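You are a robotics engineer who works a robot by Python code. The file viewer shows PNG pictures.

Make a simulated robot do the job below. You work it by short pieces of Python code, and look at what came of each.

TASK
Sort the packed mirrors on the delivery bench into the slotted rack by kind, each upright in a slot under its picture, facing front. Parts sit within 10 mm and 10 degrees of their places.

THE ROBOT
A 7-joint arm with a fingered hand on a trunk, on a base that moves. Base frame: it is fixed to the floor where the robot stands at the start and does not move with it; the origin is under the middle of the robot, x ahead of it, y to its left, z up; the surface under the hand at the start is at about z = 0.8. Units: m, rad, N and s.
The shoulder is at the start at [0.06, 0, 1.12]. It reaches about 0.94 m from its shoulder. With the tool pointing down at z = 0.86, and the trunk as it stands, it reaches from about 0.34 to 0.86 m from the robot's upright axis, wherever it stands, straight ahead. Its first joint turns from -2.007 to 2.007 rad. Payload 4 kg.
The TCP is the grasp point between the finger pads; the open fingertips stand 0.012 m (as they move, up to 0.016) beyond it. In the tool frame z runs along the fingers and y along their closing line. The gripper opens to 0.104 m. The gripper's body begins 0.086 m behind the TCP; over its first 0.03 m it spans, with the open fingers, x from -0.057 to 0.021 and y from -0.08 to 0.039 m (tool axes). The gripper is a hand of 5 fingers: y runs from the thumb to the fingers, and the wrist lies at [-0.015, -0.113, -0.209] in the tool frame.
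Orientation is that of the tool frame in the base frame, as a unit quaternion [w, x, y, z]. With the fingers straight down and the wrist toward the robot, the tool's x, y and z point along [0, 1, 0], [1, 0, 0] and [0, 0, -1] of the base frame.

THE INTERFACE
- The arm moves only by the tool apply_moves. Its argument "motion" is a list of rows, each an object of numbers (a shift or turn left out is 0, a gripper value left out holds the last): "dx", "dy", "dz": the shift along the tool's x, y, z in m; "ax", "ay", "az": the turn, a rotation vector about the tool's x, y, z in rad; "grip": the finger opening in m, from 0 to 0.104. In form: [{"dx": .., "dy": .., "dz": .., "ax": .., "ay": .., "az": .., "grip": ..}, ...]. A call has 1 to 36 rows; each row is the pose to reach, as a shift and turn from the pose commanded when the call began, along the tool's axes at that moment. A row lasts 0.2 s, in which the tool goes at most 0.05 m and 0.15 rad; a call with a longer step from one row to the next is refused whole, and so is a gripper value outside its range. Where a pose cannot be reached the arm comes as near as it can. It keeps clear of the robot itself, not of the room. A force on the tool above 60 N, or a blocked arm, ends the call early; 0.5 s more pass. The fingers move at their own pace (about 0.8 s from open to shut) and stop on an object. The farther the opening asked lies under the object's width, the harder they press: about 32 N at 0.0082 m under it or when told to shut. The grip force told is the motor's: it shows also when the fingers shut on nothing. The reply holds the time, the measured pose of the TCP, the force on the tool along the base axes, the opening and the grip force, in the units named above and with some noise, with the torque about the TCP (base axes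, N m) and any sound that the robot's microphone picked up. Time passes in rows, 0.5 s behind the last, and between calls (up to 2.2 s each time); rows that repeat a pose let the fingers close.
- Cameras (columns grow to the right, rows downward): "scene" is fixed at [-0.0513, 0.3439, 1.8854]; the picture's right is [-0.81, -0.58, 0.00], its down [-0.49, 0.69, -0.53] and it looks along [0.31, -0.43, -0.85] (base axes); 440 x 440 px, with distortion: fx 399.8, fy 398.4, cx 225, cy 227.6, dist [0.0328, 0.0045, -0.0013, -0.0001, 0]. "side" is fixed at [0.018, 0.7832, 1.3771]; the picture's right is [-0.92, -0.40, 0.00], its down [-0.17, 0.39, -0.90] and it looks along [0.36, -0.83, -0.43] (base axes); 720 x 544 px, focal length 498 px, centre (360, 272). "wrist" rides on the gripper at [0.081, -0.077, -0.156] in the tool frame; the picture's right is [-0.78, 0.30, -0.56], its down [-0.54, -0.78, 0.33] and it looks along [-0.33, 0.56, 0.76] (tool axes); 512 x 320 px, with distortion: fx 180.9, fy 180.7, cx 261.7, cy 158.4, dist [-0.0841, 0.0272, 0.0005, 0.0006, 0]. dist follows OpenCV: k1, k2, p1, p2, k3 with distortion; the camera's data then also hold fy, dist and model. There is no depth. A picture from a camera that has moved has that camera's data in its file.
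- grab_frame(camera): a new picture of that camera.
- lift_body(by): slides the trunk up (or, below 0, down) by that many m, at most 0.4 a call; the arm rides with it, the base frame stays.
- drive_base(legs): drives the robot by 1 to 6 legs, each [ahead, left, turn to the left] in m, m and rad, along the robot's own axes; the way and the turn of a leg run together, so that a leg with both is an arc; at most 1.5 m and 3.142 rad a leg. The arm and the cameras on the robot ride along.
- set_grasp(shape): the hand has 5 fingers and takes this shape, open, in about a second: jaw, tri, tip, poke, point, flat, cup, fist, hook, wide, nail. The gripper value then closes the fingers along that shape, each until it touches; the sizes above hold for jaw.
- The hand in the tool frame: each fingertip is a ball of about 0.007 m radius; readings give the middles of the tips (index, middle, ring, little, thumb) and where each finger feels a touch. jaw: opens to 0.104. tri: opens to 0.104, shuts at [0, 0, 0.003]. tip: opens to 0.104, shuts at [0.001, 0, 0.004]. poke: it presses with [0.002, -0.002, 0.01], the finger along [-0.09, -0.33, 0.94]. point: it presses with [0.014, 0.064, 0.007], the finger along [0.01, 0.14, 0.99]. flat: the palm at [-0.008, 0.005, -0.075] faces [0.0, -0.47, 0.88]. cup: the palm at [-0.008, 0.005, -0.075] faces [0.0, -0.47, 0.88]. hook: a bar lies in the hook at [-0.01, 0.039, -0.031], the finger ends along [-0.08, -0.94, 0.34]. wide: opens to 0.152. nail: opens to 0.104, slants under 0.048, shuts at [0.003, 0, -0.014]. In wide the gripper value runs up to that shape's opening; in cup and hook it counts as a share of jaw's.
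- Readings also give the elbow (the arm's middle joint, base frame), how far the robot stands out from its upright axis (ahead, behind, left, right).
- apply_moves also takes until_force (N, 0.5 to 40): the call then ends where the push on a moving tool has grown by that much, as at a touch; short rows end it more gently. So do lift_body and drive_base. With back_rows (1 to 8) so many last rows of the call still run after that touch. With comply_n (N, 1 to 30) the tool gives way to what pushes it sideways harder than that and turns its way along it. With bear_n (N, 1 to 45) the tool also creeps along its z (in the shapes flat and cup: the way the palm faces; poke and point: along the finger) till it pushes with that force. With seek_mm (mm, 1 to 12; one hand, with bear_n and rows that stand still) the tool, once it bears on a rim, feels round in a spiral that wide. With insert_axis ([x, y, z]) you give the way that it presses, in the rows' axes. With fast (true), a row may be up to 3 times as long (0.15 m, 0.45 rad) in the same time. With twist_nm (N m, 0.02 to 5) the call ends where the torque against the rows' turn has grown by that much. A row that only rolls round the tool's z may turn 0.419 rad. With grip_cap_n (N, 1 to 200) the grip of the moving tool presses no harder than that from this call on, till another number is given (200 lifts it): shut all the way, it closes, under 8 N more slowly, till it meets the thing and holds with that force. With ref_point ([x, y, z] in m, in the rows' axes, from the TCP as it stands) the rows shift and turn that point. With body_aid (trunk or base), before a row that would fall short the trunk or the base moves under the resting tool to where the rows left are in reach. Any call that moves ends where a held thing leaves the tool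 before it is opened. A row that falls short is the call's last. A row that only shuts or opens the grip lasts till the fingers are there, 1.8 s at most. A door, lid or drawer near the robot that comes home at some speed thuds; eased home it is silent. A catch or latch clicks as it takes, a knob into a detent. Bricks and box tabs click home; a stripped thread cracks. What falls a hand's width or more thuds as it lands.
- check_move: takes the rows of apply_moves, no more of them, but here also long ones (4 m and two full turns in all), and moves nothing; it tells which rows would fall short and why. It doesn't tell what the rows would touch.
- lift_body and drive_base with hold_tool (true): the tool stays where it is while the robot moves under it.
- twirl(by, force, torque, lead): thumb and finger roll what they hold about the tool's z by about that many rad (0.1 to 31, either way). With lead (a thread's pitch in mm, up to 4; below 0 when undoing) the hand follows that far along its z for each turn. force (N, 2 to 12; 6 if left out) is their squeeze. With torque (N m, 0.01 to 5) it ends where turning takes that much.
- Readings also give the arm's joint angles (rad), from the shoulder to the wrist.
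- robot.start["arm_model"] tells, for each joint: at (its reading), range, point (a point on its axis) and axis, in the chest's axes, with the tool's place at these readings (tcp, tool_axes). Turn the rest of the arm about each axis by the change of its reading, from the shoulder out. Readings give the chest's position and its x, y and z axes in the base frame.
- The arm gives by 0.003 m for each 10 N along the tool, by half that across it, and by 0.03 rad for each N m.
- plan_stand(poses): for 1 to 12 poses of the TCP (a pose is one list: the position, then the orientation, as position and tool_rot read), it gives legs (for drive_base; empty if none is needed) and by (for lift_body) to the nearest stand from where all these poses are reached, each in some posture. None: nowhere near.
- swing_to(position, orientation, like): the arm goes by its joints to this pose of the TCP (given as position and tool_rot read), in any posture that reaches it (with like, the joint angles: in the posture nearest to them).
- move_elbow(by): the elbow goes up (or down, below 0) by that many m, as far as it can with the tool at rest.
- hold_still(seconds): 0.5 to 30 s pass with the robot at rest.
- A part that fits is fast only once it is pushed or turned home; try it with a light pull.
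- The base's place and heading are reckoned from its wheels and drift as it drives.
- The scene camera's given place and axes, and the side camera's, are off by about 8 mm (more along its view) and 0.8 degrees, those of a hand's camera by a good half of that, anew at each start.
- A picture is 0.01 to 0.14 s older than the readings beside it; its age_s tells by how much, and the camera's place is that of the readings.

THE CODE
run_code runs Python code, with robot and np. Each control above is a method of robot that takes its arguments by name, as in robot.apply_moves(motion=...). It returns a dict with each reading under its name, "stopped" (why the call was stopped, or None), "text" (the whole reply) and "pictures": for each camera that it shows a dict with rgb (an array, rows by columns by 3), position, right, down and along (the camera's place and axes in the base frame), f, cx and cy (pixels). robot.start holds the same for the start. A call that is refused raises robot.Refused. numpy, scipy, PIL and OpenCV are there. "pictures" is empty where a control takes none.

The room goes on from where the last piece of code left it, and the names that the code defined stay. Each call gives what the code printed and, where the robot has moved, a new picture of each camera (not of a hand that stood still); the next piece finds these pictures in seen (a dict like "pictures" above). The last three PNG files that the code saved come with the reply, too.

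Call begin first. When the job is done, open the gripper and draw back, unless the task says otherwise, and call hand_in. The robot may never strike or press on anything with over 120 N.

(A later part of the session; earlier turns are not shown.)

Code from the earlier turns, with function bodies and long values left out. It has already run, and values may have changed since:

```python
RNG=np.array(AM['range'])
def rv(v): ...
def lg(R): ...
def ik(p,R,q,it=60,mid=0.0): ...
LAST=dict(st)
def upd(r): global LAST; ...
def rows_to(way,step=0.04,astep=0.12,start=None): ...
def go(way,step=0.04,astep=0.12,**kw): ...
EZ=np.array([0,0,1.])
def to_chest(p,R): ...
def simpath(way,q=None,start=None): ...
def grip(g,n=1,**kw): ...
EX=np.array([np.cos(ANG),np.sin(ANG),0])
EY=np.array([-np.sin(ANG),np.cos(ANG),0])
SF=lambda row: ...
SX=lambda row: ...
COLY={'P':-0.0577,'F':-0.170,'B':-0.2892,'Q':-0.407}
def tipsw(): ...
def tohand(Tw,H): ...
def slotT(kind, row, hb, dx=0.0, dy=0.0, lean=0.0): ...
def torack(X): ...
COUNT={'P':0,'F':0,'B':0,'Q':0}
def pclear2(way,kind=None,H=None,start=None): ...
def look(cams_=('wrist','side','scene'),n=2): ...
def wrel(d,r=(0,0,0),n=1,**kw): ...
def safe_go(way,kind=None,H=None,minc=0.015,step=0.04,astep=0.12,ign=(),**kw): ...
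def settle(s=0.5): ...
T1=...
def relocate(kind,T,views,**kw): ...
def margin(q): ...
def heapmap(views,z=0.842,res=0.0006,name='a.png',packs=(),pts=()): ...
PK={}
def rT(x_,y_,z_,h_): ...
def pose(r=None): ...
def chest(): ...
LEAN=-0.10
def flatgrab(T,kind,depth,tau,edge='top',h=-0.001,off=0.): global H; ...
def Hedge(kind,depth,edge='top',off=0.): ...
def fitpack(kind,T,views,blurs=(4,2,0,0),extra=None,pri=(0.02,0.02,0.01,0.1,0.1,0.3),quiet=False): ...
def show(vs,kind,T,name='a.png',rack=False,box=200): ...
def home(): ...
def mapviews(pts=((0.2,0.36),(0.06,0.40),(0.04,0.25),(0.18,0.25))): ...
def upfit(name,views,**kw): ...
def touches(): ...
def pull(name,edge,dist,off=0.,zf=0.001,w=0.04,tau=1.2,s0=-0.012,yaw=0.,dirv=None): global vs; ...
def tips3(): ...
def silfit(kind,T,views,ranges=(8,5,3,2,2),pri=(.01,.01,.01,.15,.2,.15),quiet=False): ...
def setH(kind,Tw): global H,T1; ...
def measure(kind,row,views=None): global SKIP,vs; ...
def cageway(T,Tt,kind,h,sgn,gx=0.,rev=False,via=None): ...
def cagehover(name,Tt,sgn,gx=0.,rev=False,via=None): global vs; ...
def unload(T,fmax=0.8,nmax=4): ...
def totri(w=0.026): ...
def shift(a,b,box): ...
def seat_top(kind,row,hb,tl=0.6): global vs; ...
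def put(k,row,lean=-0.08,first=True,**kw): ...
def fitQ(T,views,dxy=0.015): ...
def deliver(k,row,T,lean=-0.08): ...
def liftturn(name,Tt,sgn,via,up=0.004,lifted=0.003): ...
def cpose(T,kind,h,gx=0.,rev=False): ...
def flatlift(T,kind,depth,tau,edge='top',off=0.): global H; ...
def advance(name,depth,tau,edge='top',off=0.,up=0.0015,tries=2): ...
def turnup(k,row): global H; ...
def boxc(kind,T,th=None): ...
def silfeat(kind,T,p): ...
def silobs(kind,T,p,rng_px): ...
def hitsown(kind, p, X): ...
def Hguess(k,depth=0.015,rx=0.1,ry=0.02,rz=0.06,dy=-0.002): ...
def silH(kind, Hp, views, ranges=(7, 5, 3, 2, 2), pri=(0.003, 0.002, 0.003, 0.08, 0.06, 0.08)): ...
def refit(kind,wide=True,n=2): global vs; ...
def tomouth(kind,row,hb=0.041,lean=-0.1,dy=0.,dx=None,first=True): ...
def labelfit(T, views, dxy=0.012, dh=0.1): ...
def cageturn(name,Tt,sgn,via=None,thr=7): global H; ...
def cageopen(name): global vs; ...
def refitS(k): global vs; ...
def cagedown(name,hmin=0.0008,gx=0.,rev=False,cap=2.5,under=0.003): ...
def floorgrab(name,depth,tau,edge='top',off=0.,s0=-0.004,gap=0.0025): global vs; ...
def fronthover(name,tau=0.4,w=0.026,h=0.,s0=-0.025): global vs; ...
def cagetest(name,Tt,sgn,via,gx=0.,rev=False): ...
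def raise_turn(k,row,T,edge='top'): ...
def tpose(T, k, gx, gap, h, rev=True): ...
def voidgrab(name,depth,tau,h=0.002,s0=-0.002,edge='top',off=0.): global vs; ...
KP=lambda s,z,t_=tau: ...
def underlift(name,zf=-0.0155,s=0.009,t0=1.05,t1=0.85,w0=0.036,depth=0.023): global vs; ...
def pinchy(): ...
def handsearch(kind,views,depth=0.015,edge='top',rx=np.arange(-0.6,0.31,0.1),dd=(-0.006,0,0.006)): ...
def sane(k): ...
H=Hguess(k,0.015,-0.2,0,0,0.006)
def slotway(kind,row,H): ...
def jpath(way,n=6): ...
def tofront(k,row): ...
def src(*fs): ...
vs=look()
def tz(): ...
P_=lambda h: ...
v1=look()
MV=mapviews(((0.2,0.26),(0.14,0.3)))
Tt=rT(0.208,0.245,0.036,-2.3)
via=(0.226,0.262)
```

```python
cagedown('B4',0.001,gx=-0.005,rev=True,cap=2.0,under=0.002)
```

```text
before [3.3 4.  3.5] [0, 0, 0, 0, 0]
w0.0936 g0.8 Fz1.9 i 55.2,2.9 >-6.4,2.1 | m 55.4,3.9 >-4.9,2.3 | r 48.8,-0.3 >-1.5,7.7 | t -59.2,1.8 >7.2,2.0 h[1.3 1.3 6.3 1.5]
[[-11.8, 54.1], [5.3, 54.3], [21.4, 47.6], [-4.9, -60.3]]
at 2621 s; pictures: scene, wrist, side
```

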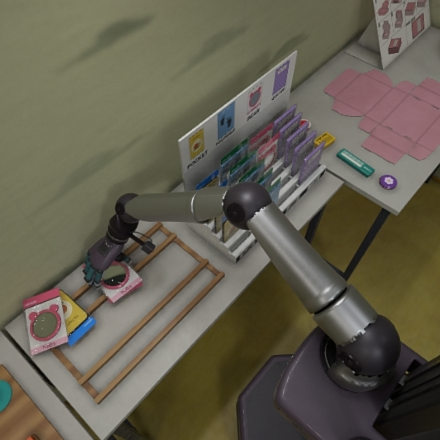

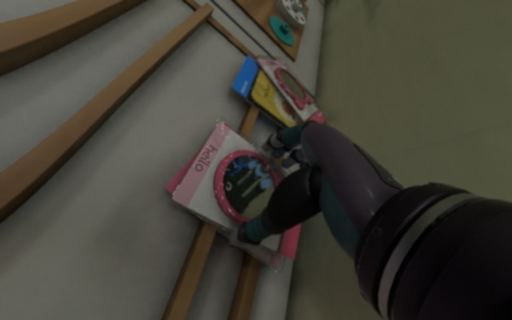

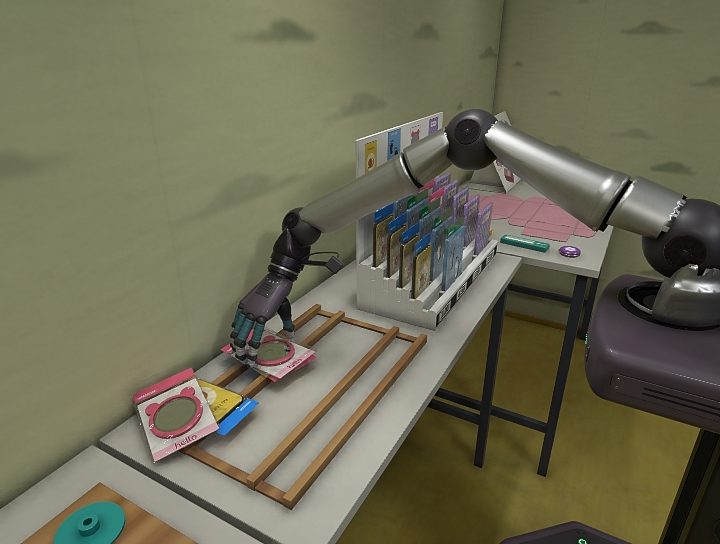

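```python
cageturn('B4',Tt,-1,via=via)
```

```text
in hand: centre [-4.9  1.1  4.2] rot [ 0.09  -0.018  3.14 ]
Fz2.5 g0.5 [1, 1, 1, 0, 1] [2.6 2.6 2. ] arm 0.074
Fz3.0 g1.0 [1, 1, 1, 0, 1] [2.7 2.6 2.2] arm 0.101
Fz0.5 g0.7 [1, 1, 0, 0, 1] [2.3 2.2 2. ] arm 0.124
Fz2.7 g0.7 [1, 1, 1, 0, 1] [1.5 1.5 1.8] arm 0.124
Fz2.1 g0.3 [1, 1, 0, 0, 1] [1.  2.3 2.5] arm 0.125
Fz2.6 g0.6 [1, 1, 0, 0, 1] [-0.   1.3  2.2] arm 0.125
Fz2.3 g0.7 [1, 1, 0, 0, 1] [1.  2.4 2.7] arm 0.125
at 2642 s; pictures: scene, wrist, side
```

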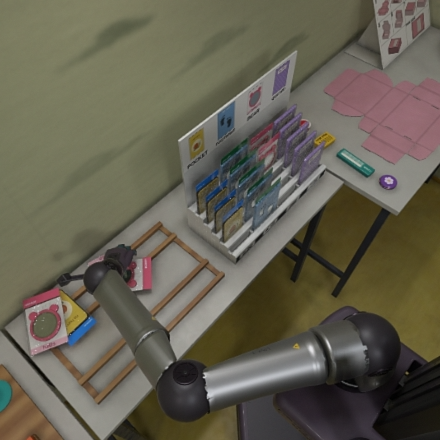

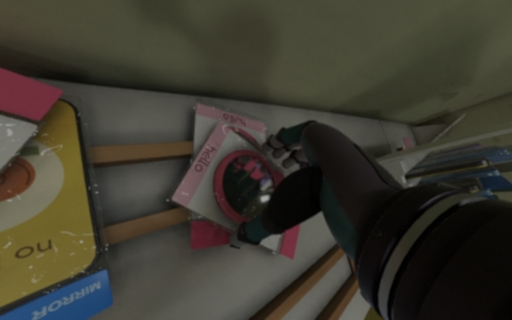

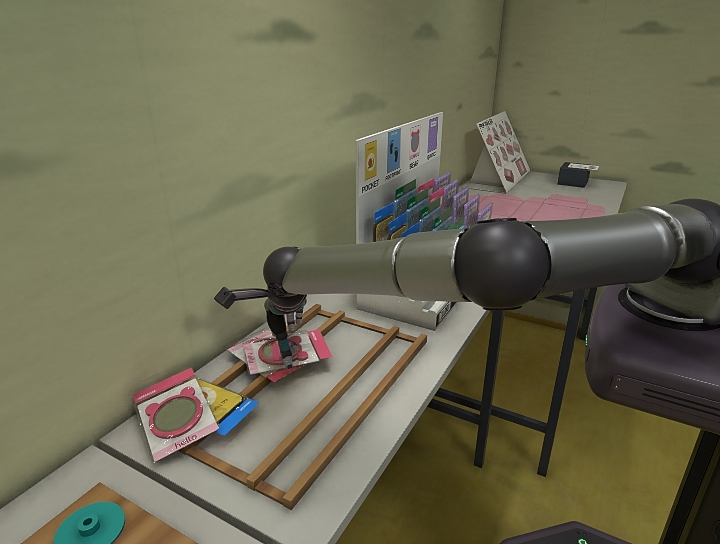

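```python
cageopen('B4')
T=fronthover('B4',0.75,w=0.026,h=0.004,s0=-0.02)
heapmap(vs,z=0.833,packs=list(PK.values()),name='b.png',pts=tipsw()[[0,1,4]])
```

```text
B rack [202.6 247.8  36. ] head -2.296 n [-0.01   0.017  1.   ] ncc [0.83, 0.8, 0.88]
swing 1.47 0.034 0.09 [-0.16  0.54 -0.1   1.61  0.23  0.88  2.23] -> [-0.171, 0.538, -0.112, 1.62, 0.23, 0.873, 2.227]
B rack [202.5 248.7  36.5] head -2.300 n [0.001 0.005 1.   ] ncc [0.82, 0.74, 0.8, 0.88]
[-0.119, 0.86, -0.033, 1.644, 0.291, 0.52, 2.149]
at 2660 s; pictures: scene, wrist, side, a.png, b.png
```

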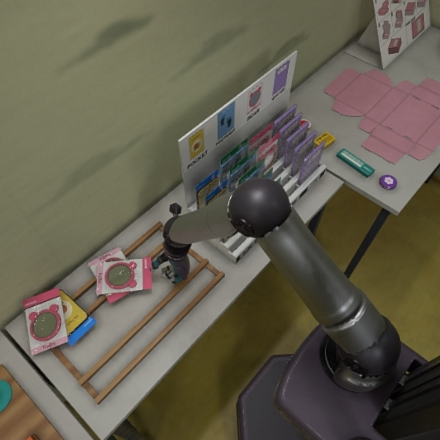

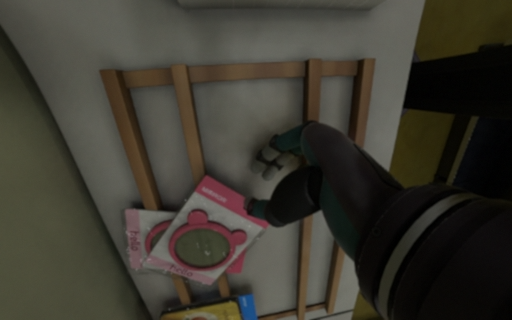

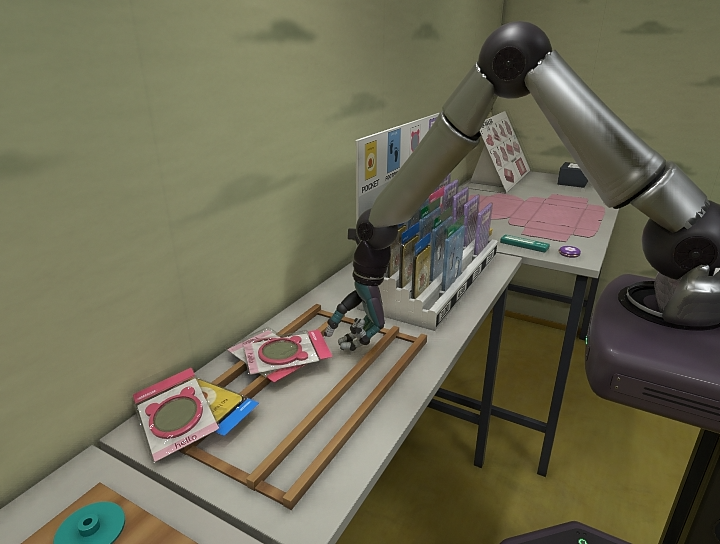

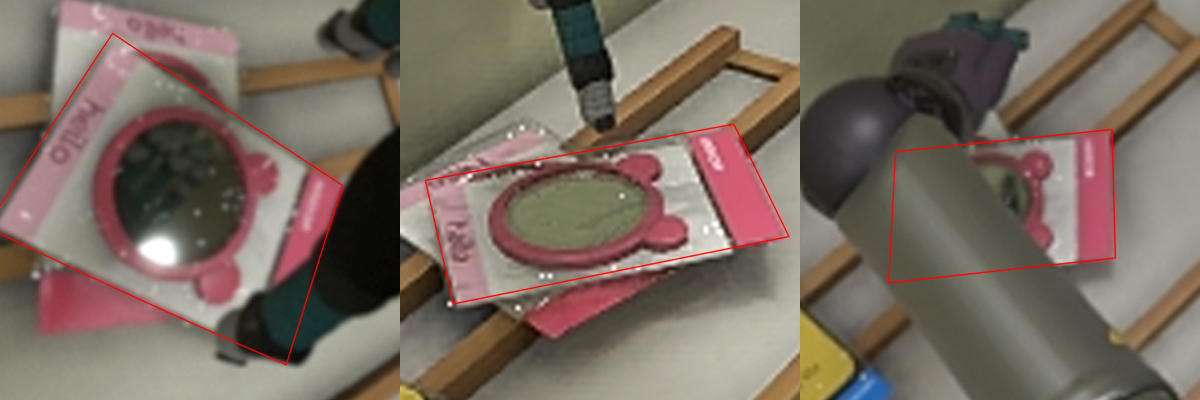

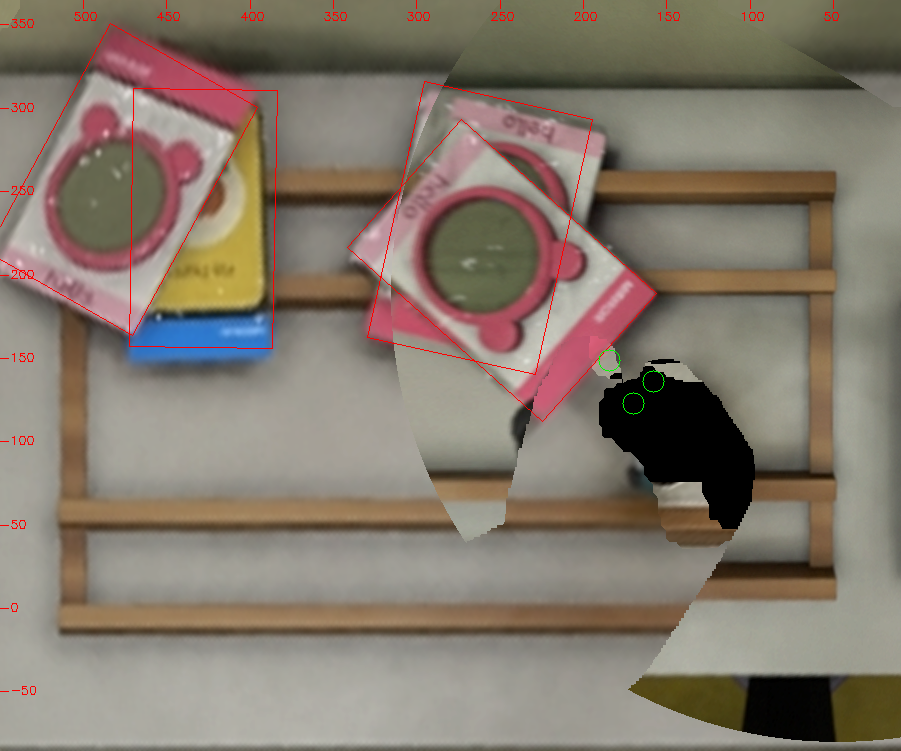

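```python
ok=flatgrab(T,'B',0.02,0.75,h=-0.001)
vs=look();T2=fitpack('B',T,vs,blurs=(3,1.5,0),pri=(.01,.01,.002,.03,.03,.1));mvd=np.linalg.norm((T2[0]-T[0])[:2]);print('moved',mvd)
if ok and mvd<0.004: print(flatlift(T,'B',0.02,0.75))
```

```text
free [[72.5, 8.6, -19.4], [72.0, -9.3, -18.8], [44.2, 0.3, 12.3]]
w0.0256 g0.0 Fz-0.1 i 20.6,4.2 | m 19.8,4.1 | r -6.5,-54.8 | t -21.9,3.2 
B rack [201.8 249.   36.9] head -2.298 n [0.    0.007 1.   ] ncc [0.74, 0.78, 0.85]
moved 0.0007906643702230268
w0.0068 g6.2 Fz0.5 i 9.8,4.8 >1.9,-14.1 | m 7.1,4.2 >-4.1,-4.0 | r -7.2,-62.0 | t -12.7,3.0 >2.8,3.8 
w0.0053 g5.7 Fz-0.2 i 7.1,3.3 >-5.7,-3.4 | m 7.1,4.2 >-5.3,-2.4 | r -3.8,-65.9 | t -7.6,1.7 >-1.1,8.5 
w0.0023 g6.5 Fz-0.3 i 4.5,3.1 >-4.8,-0.8 | m 3.5,2.8 >-4.5,0.3 | r -3.8,-65.9 | t -6.9,1.8 >5.2,0.4 
t2677 w0.3 g13.5 8.2 4.5 3.1* | -8.1 3.2 3.3* | 1.0 -5.9 1.8*
True
at 2677 s; pictures: scene, wrist, side
```

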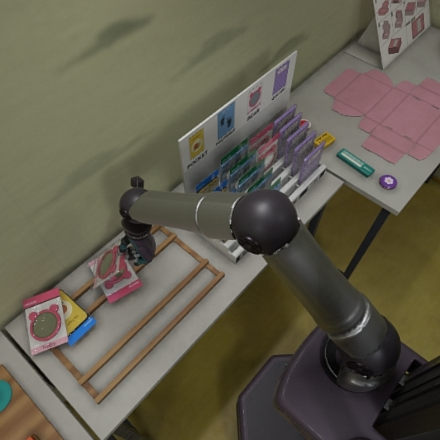

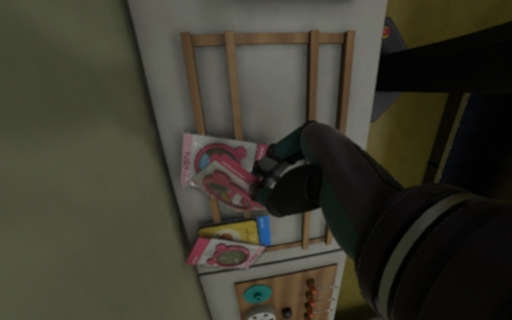

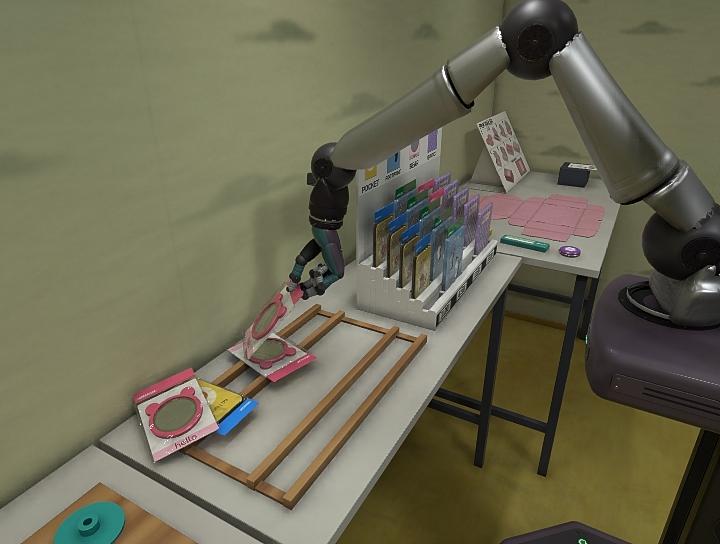

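```python
PK.pop('B4',None)
raise_turn('B',3,T);show(vs,'B',T1,'b.png');print(sane('B'))
way=slotway('B',3,H);print(pclear2(way,'B',H),simpath(way))
print(robot.check_move(motion=rows_to(way+[tohand(slotT('B',3,0.0,lean=-0.07),H)]))['text'])
```

```text
t2680 w0.1 g12.9 8.1 5.9 4.8* | -8.1 3.2 3.3* | 1.0 -5.9 1.8*
swing 1.04 0.09 0.02 [-0.22  0.01 -0.02  1.96 -0.22  0.55  0.34] -> [-0.293, 0.007, -0.096, 1.957, -0.222, 0.55, 0.34]
[[1.5, 0.1, 0.0, 0.1], [1.44, 0.1, 0.0, 0.0]]
B rack [ 22.3 165.  262.1] head -0.287 n [-0.981  0.166  0.097] ncc [0.55, 0.67, 0.52]
pinch [62.1 -2.2 -6.8] rot [0.098 0.027 0.05 ] bot [ 18.7 167.  183.6] [-0.051  0.097 -0.026] g 13.0
t2684 w0.1 g13.0 8.8 5.1 4.1* | -9.4 5.3 3.9* | 0.2 -5.0 2.0*
True
{'F1': (0.007, 2), 'F2': (0.007, 2), 'Q1': (0.007, 2), 'Q2': (0.007, 2)} (array([ 0.5583,  0.638 , -0.4749,  1.4819,  1.2755,  0.9321, -1.7037]), np.float64(6.655241607613162e-05), np.float64(0.19435336040797774), np.float64(0.3065550786870531))
every row is in reach
fingertips at the last pose, as now bent (base frame): [[0.299, -0.415, 0.99], [0.298, -0.433, 0.99], [0.276, -0.445, 1.058], [0.274, -0.457, 1.063], [0.289, -0.423, 0.99]]
at 2684 s; pictures: scene, wrist, side, b.png
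```

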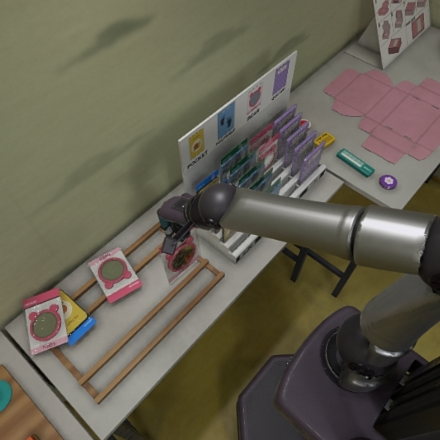

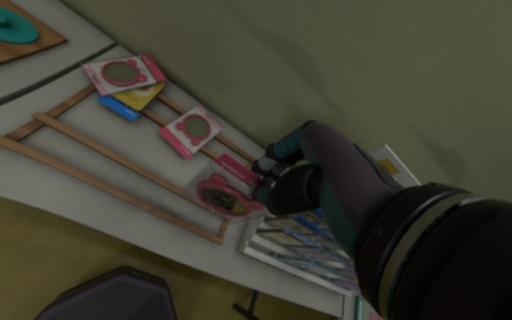

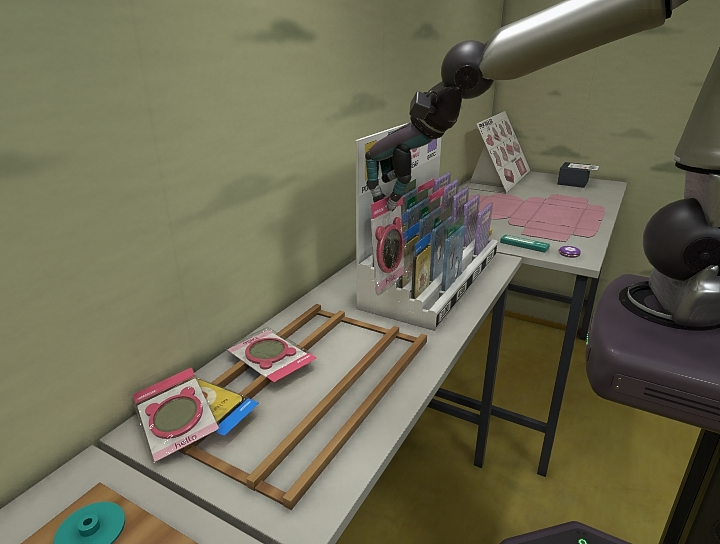

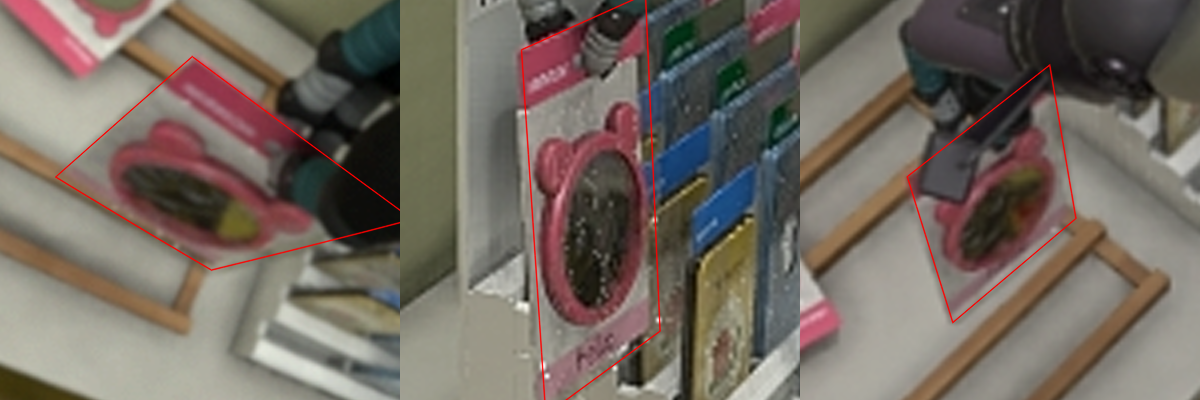

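```python
def trace(way,dz=0.):
    q=np.array(LAST['joint angles']);pa,Ra=pose();out=[]
    for s in np.linspace(0,1,9)[1:]: q,e=ik(*to_chest(pa-EZ*dz*s,Ra),q,15)
    jm=0;m2=9
    for w in way:
        pb,Rb=np.array(w[0],float),w[1];d=lg(Ra.T@Rb);n=max(2,int(np.linalg.norm(pb-pa)/0.025))
        for s in np.linspace(0,1,n+1)[1:]:
            q2,e=ik(*to_chest(pa+(pb-pa)*s-EZ*dz,Ra@rv(d*s)),q,15);jm=max(jm,np.abs(q2-q).max());q=q2;m2=min(m2,q[1])
        pa,Ra=pb,Rb;out.append(q.round(2).tolist())
    print(dz,'jump %.2f min j2 %.2f'%(jm,m2),out,margin(q))
for dz in (0,0.05,0.1,0.15): trace(way+[tohand(slotT('B',3,0.0,lean=-0.07),H)],dz)
print(RNG.T,chest()[0]);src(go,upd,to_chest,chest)
```

```text
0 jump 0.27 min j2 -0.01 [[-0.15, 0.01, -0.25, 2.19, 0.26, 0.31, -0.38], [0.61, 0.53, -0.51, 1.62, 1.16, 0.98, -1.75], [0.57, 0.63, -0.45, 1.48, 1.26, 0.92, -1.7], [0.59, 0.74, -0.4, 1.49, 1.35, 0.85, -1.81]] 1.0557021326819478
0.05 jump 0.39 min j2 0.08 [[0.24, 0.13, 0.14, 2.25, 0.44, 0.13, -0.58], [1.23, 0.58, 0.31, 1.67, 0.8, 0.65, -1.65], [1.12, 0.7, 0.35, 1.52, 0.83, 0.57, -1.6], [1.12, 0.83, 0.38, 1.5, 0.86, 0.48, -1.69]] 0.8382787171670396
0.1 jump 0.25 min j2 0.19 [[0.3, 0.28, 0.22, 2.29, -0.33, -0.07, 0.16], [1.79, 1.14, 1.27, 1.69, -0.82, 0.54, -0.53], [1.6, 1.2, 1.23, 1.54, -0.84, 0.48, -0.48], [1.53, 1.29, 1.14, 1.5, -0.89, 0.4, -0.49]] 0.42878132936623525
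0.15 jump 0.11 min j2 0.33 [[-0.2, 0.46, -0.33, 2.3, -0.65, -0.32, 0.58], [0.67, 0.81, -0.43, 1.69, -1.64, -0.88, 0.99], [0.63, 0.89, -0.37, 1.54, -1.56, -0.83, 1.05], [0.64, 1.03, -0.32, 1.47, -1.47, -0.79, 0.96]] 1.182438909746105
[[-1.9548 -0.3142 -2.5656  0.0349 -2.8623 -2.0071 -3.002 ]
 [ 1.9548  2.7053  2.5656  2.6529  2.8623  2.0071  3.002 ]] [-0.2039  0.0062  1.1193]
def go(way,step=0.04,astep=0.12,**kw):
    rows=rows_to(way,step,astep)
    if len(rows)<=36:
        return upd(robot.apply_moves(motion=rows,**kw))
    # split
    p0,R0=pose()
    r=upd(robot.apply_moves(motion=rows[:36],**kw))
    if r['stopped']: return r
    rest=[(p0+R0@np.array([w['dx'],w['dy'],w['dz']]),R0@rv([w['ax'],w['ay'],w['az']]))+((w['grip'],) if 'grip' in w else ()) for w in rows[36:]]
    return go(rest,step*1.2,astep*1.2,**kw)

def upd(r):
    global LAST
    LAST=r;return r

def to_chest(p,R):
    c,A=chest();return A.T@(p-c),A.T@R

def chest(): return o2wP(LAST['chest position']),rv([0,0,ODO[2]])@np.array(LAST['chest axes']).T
at 2684 s; pictures: none, as the robot has not moved
```

```python
def slotway(kind,row,H):
    hb=0.06;ht=max(hb,0.10-SF(row));xf=0.008 if (COUNT['P']<5 and COUNT['F']<5) else -0.012
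    def at(x_,y_,h_,ln): return tohand(slotT(kind,row,h_,dx=x_-SX(row),dy=y_-COLY[kind],lean=ln),H)
    ln=max(0.0,lg(H[1]@Hedge(kind,0)[1].T)[0])
    return [at(xf,0.07,ht,ln),at(min(xf,SX(row)-0.012),COLY[kind],ht,0.0),tohand(slotT(kind,row,hb,dx=-0.012,lean=LEAN*0.8),H)]
def front1(k,row):
    way=slotway(k,row,H);c=robot.check_move(motion=rows_to(way+[tohand(slotT(k,row,0.0,lean=-0.07),H)]))['text'];assert 'every row is in reach' in c,c
    print(pclear2(way[:2],k,H))
    safe_go(way[:2],k,H,minc=0.010,step=0.02);print(LAST['joint angles']);refit(k);assert sane(k)
    show(vs,k,T1,'b.png')
front1('B',3)
```

```text
{'F1': (0.019, 1), 'Q1': (0.026, 1), 'F2': (0.041, 1), 'heap': (0.042, 1)}
[0.714, 0.518, -0.365, 1.597, 1.079, 0.935, -1.7]
ncc [0.54, 0.65, 0.49] pinch [61.6 -1.1 -5.8] rot [0.112 0.031 0.065] bot [ -13.9 -290.3  110.8] [-0.01   0.019 -0.006] g 13.3
at 2690 s; pictures: scene, wrist, side, b.png
```

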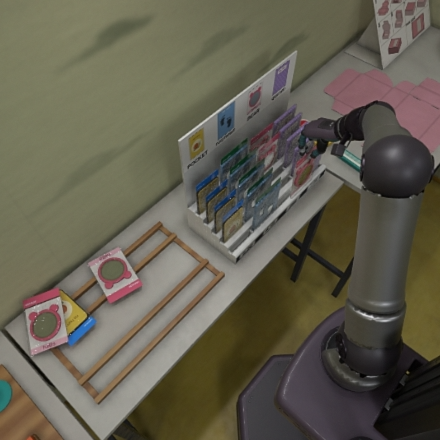

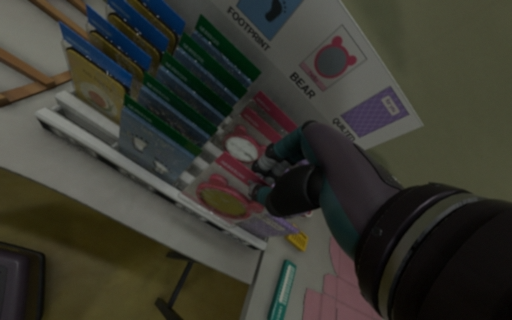

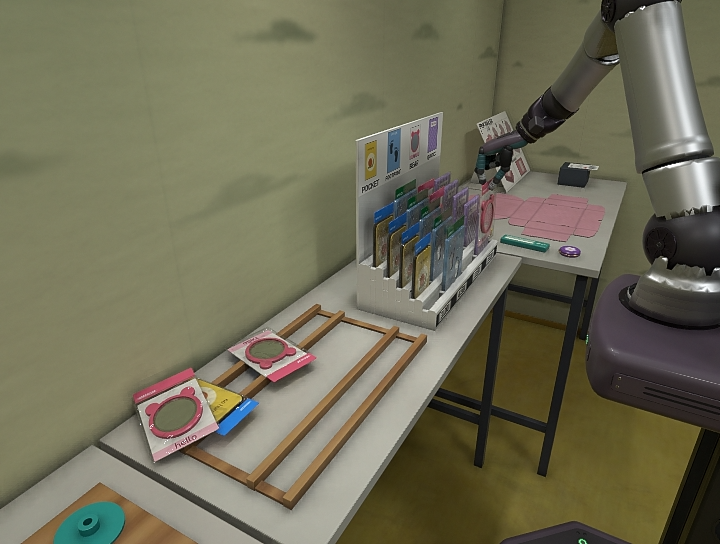

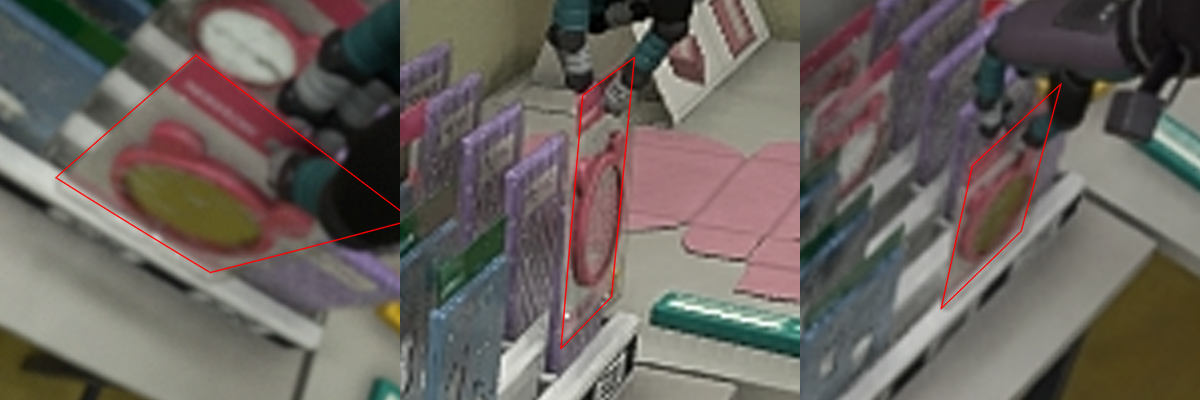

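```python
def front2(k,row):
    safe_go(slotway(k,row,H)[1:2],k,H,minc=0.005,step=0.01);settle()
    safe_go(slotway(k,row,H)[2:],k,H,minc=0.005,step=0.015);refit(k);tips3()
front2('B',3)
if sane('B'): res=put('B',3,lean=-0.08);print(res,COUNT)
```

```text
ncc [0.55, 0.6, 0.38] pinch [61.4 -1.4 -5.6] rot [0.123 0.009 0.065] bot [  73.5 -293.4  113.7] [-0.007 -0.073  0.021] g 13.4
t2693 w0.1 g13.4 8.8 5.1 4.1* | -9.4 4.6 3.8* | 0.8 -5.1 2.4*
ncc [0.5, 0.61, 0.27] pinch [61.1 -1.3 -6.5] rot [0.126 0.002 0.065] bot [  84.5 -289.1  104.4] [ 0.003 -0.081  0.008] g 13.0
ncc [0.51, 0.71, 0.3] pinch [60.5 -3.7 -6.6] rot [0.129 0.001 0.072] bot [  87.9 -288.2   93.3] [-0.004 -0.078 -0.003] g 13.2
[(40, 0.3, 0.8, 0.1)] end, dx,dy 0 0
True
floor at hb -1.0 [ 0.3 -0.2  4.7]
None [-0.2  0.3 -0.3] [[102.9, -283.5, 193.4], [102.7, -300.1, 191.7], [79.6, -292.1, 178.4]]
PLACED B 3 err mm [ 2.6 -2.8 -2.8] deg [-0.8 -0.6  0.2] [(0.75, 0.71), (0.59, 0.12), (0.35, 0.47)]
True {'P': 4, 'F': 5, 'B': 3, 'Q': 5}
at 2738 s; pictures: scene, wrist, side, a.png
```

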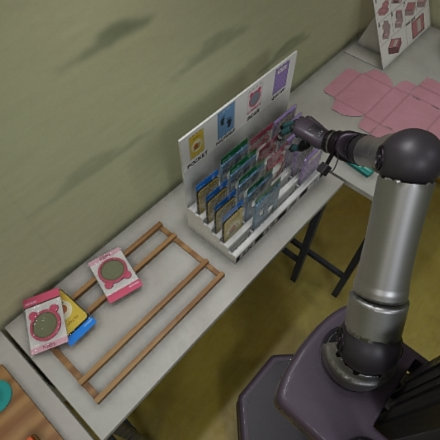

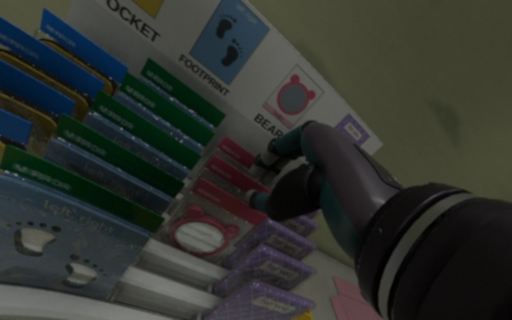

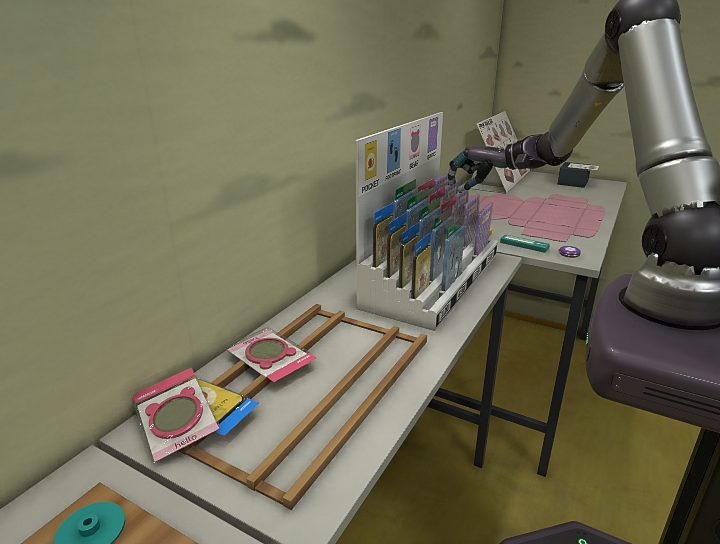

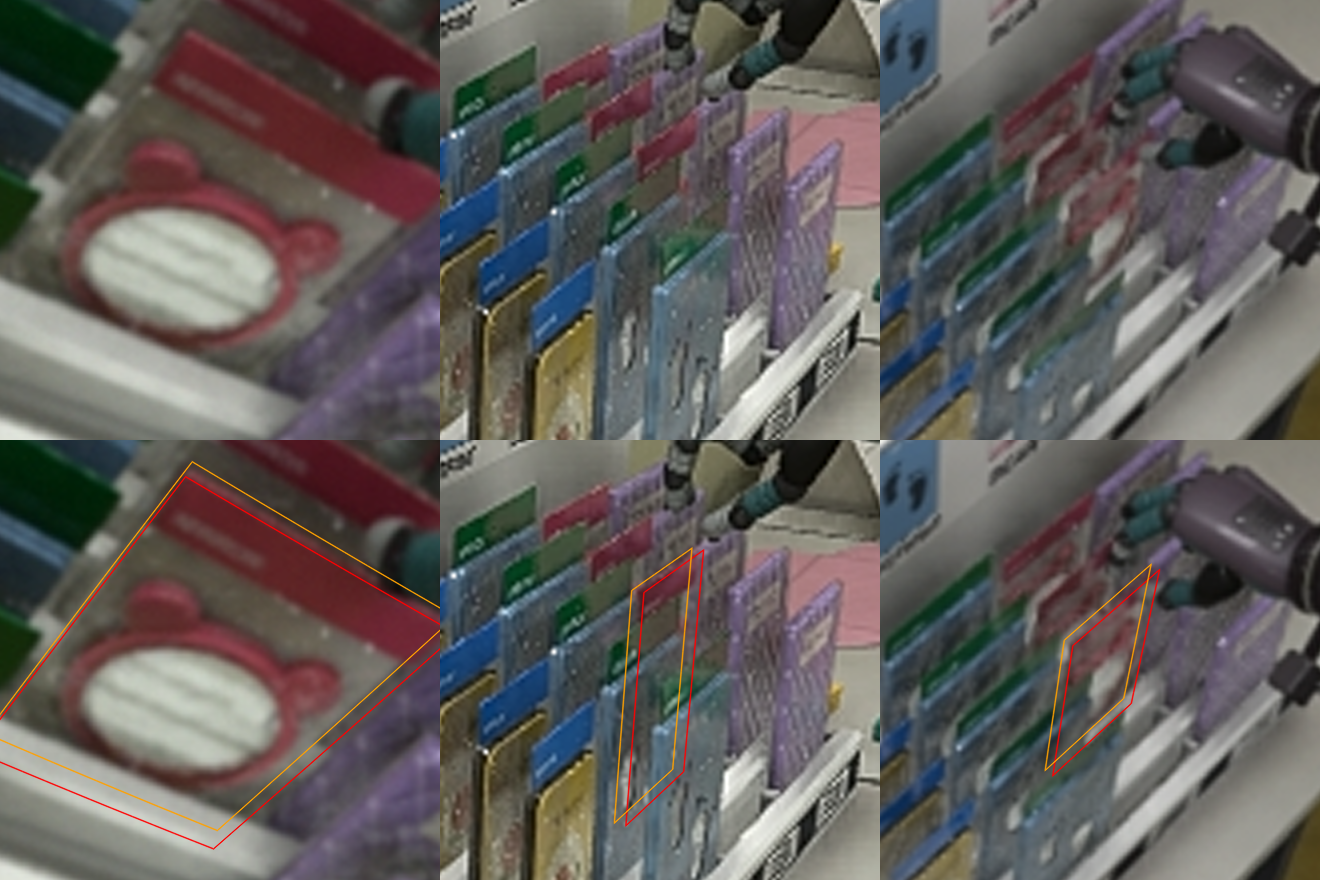

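```python
home();v1=look()
PK['B5']=('B',relocate('B',PK['B5'][1],v1,dxy=0.012,dh=0.15))
T=fronthover('B5',0.88,w=0.026,h=0.01,s0=-0.006)
print(torack(T[0]),tz().tolist())
```

```text
swing 0.8 0.062 0.15 [-0.48  0.4  -0.34  1.69  0.03  0.7   0.82] -> [-0.492, 0.398, -0.346, 1.684, 0.031, 0.705, 0.813]
B rack [232.5 261.6  27. ] head 2.892 n [-0.002  0.003  1.   ] ncc [0.9, 0.77, 0.87]
swing 1.38 0.112 0.04 [-0.42  0.72  0.01  1.28 -0.04  1.11 -2.45] -> [-0.38, 0.726, 0.077, 1.278, -0.091, 1.107, -2.424]
B rack [232.4 262.2  27.9] head 2.891 n [-0.004  0.004  1.   ] ncc [0.89, 0.82, 0.58, 0]
[-0.387, 1.005, 0.059, 1.306, -0.108, 0.794, -2.407]
[0.2324 0.2622 0.0279] [[134.4, 278.4, 19.5], [138.0, 293.9, 19.8], [126.1, 314.3, 83.3], [125.3, 326.3, 88.6], [166.8, 279.2, 46.9]]
at 2757 s; pictures: scene, wrist, side
```

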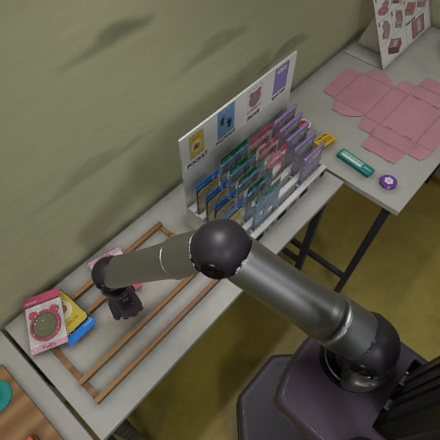

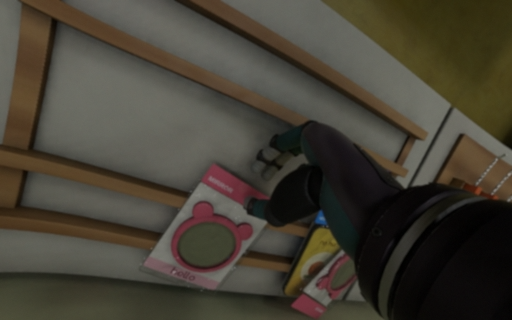

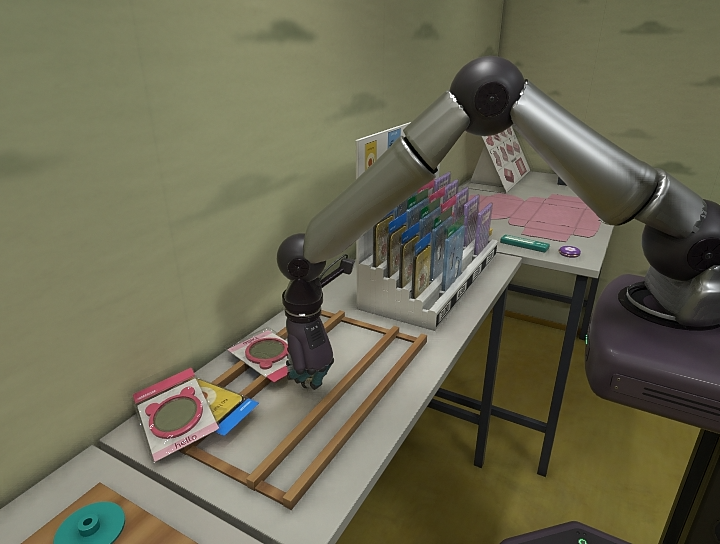

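```python
ok=floorgrab('B5',0.022,0.88);print(ok)
if ok: print(flatlift(T,'B',0.022,0.88))
```

```text
floor True [0, 1, 0, 0, 0] tips z [ 8.9  8.8 36.2] Fz 0.74
in False [0, 0, 0, 0, 0] [[72.3, 7.0, -17.0], [72.7, -8.4, -16.2], [41.2, -1.8, 10.4]]
B rack [232.4 262.   27.8] head 2.888 n [0.005 0.008 1.   ] ncc [0.8, 0.52, 0]
moved 0.2
True
w0.0102 g6.2 Fz1.1 i 13.4,4.0 >1.0,-10.8 | m 10.2,3.2 >-3.3,-2.7 | r -4.4,-64.0 | t -13.7,3.5 >4.0,3.8 
w0.0074 g6.5 Fz-0.1 i 7.9,3.3 >-5.6,-3.3 | m 7.7,2.8 >-4.3,-1.6 | r -3.7,-65.9 | t -7.0,0.8 >1.1,7.4 
w0.0065 g6.6 Fz-0.8 i 7.9,3.3 >-5.8,0.1 | m 8.1,3.3 >-6.6,0.1 | r -3.7,-65.9 | t -5.7,1.3 >5.5,-0.4 
t2778 w3.5 g13.3 7.9 6.1 3.0* | -9.8 6.1 2.8* | 0.8 -4.2 1.6*
True
at 2778 s; pictures: scene, wrist, side
```

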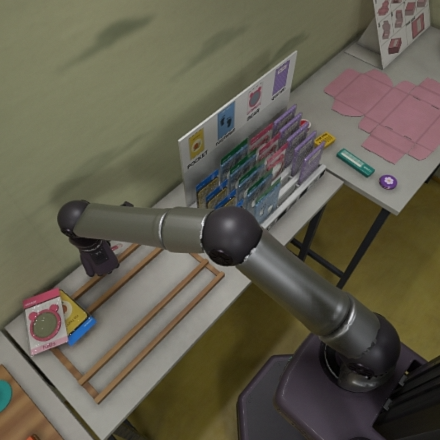

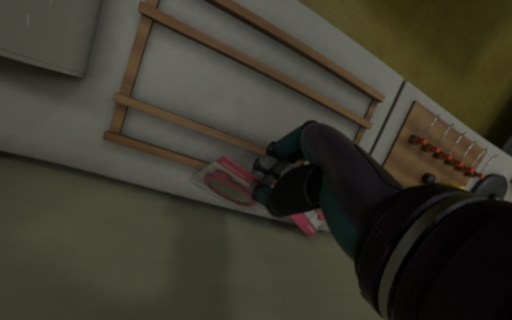

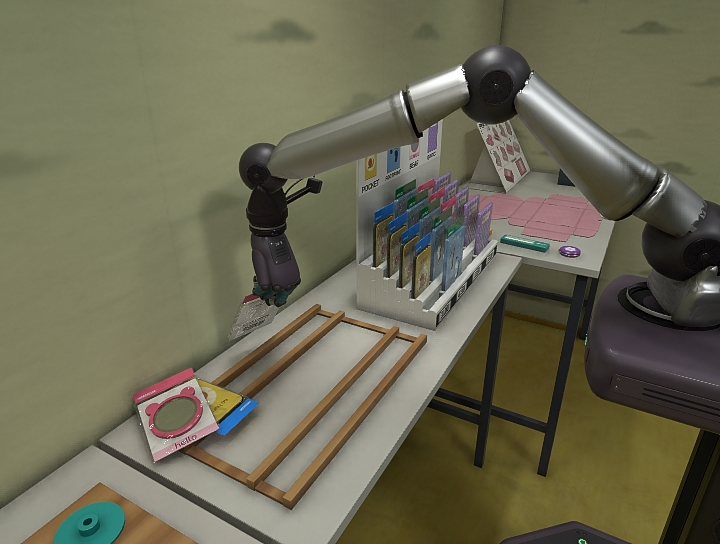

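```python
PK.pop('B5',None)
raise_turn('B',2,T);show(vs,'B',T1,'a.png')
if sane('B'): front1('B',2)
```

```text
t2781 w3.1 g13.1 7.9 7.6 3.0* | -9.8 6.1 2.8* | 0.8 -4.2 1.6*
swing 1.08 0.077 0.03 [-0.25  0.   -0.06  1.96 -0.21  0.55  0.33] -> [-0.225, 0.005, -0.031, 1.953, -0.213, 0.56, 0.33]
[[1.69, 0.1, 0.0, 0.0], [1.36, 0.05, 0.0, 0.0]]
B rack [ 22.1 161.9 262. ] head 0.020 n [-0.987  0.119  0.11 ] ncc [0.55, 0.67, 0.52]
pinch [62.8 -2.3 -4.8] rot [ 0.106 -0.001  0.004] bot [ 17.4 161.7 183.5] [-0.003  0.11   0.002] g 13.0
t2785 w2.9 g13.0 8.5 6.8 2.8* | -9.8 6.1 2.8* | 0.3 -4.8 1.9*
{'F1': (0.018, 1), 'Q1': (0.026, 1), 'heap': (0.031, 1), 'F2': (0.036, 1)}
[0.735, 0.524, -0.342, 1.628, 1.114, 0.906, -1.696]
ncc [0.54, 0.64, 0.5] pinch [62.9 -0.6 -4. ] rot [ 0.103 -0.003  0.012] bot [ -11.5 -289.7   97.5] [-0.008 -0.004  0.   ] g 13.4
at 2792 s; pictures: scene, wrist, side, a.png, b.png
```

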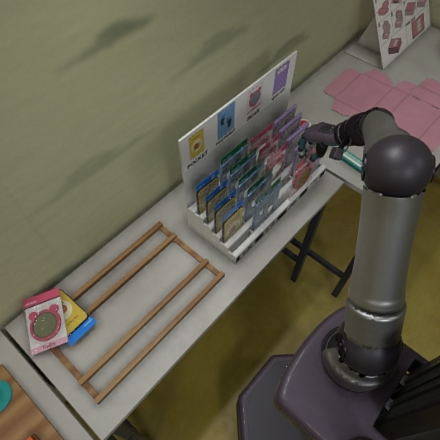

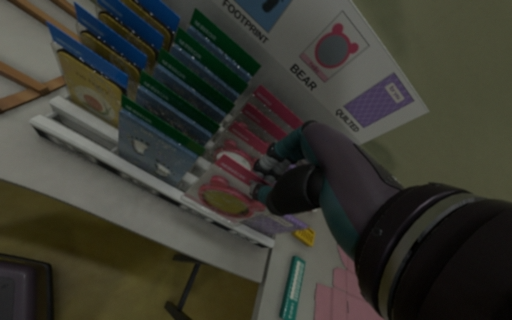

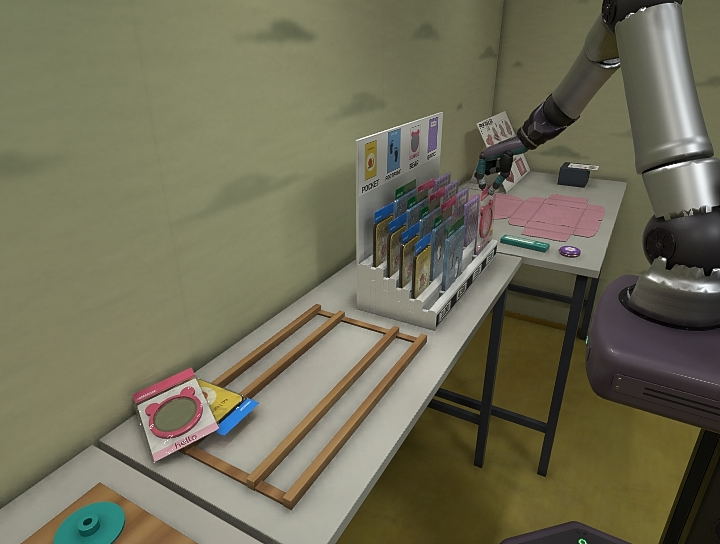

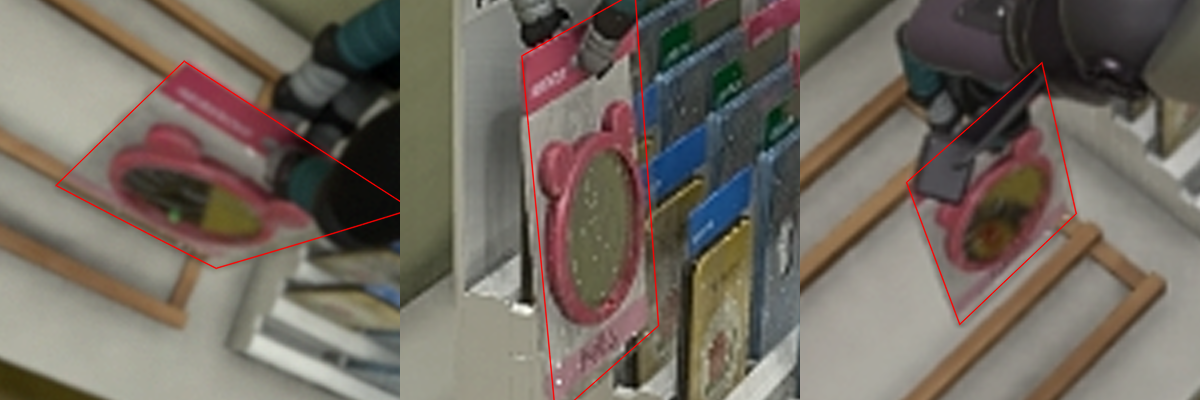

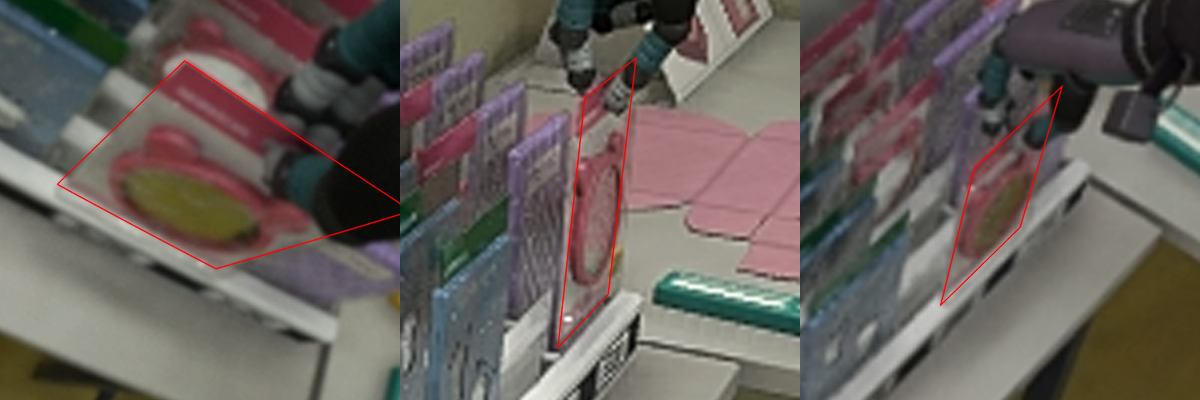

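```python
front2('B',2)
if sane('B'): res=put('B',2,lean=-0.08);print(res,COUNT)
```

```text
ncc [0.54, 0.59, 0.43] pinch [61.5  0.6 -3.7] rot [ 0.12  -0.014  0.028] bot [  39.2 -290.5   94. ] [-0.012 -0.058  0.01 ] g 12.7
t2795 w1.4 g12.7 7.0 5.6 2.5* | -9.8 6.1 2.8* | 0.2 -4.5 2.3*
ncc [0.53, 0.64, 0.29] pinch [61.4 -2.4 -5.7] rot [ 0.134 -0.02   0.011] bot [  50.8 -288.5   87.3] [ 0.018 -0.069  0.007] g 12.8
ncc [0.52, 0.72, 0.33] pinch [60.8 -0.7 -5. ] rot [ 0.141 -0.019  0.011] bot [  56.1 -289.3   73.9] [ 0.001 -0.072 -0.006] g 12.6
[(36, -0.1, 0.7, -0.4), (29, 0.0, 0.3, -0.8)] end, dx,dy 0 0
True
floor at hb 0.5 [-0.   0.1  1.2]
None [-0.2 -0.3 -0.1] [[70.0, -282.2, 177.8], [70.1, -298.8, 178.8], [47.4, -289.7, 164.8]]
PLACED B 2 err mm [ 2.5 -0.5 -3.4] deg [-0.7 -0.2  0.4] [(0.75, 0.71), (0.71, 0.12), (0.34, 0.48)]
True {'P': 4, 'F': 5, 'B': 4, 'Q': 5}
at 2838 s; pictures: scene, wrist, side, a.png
```

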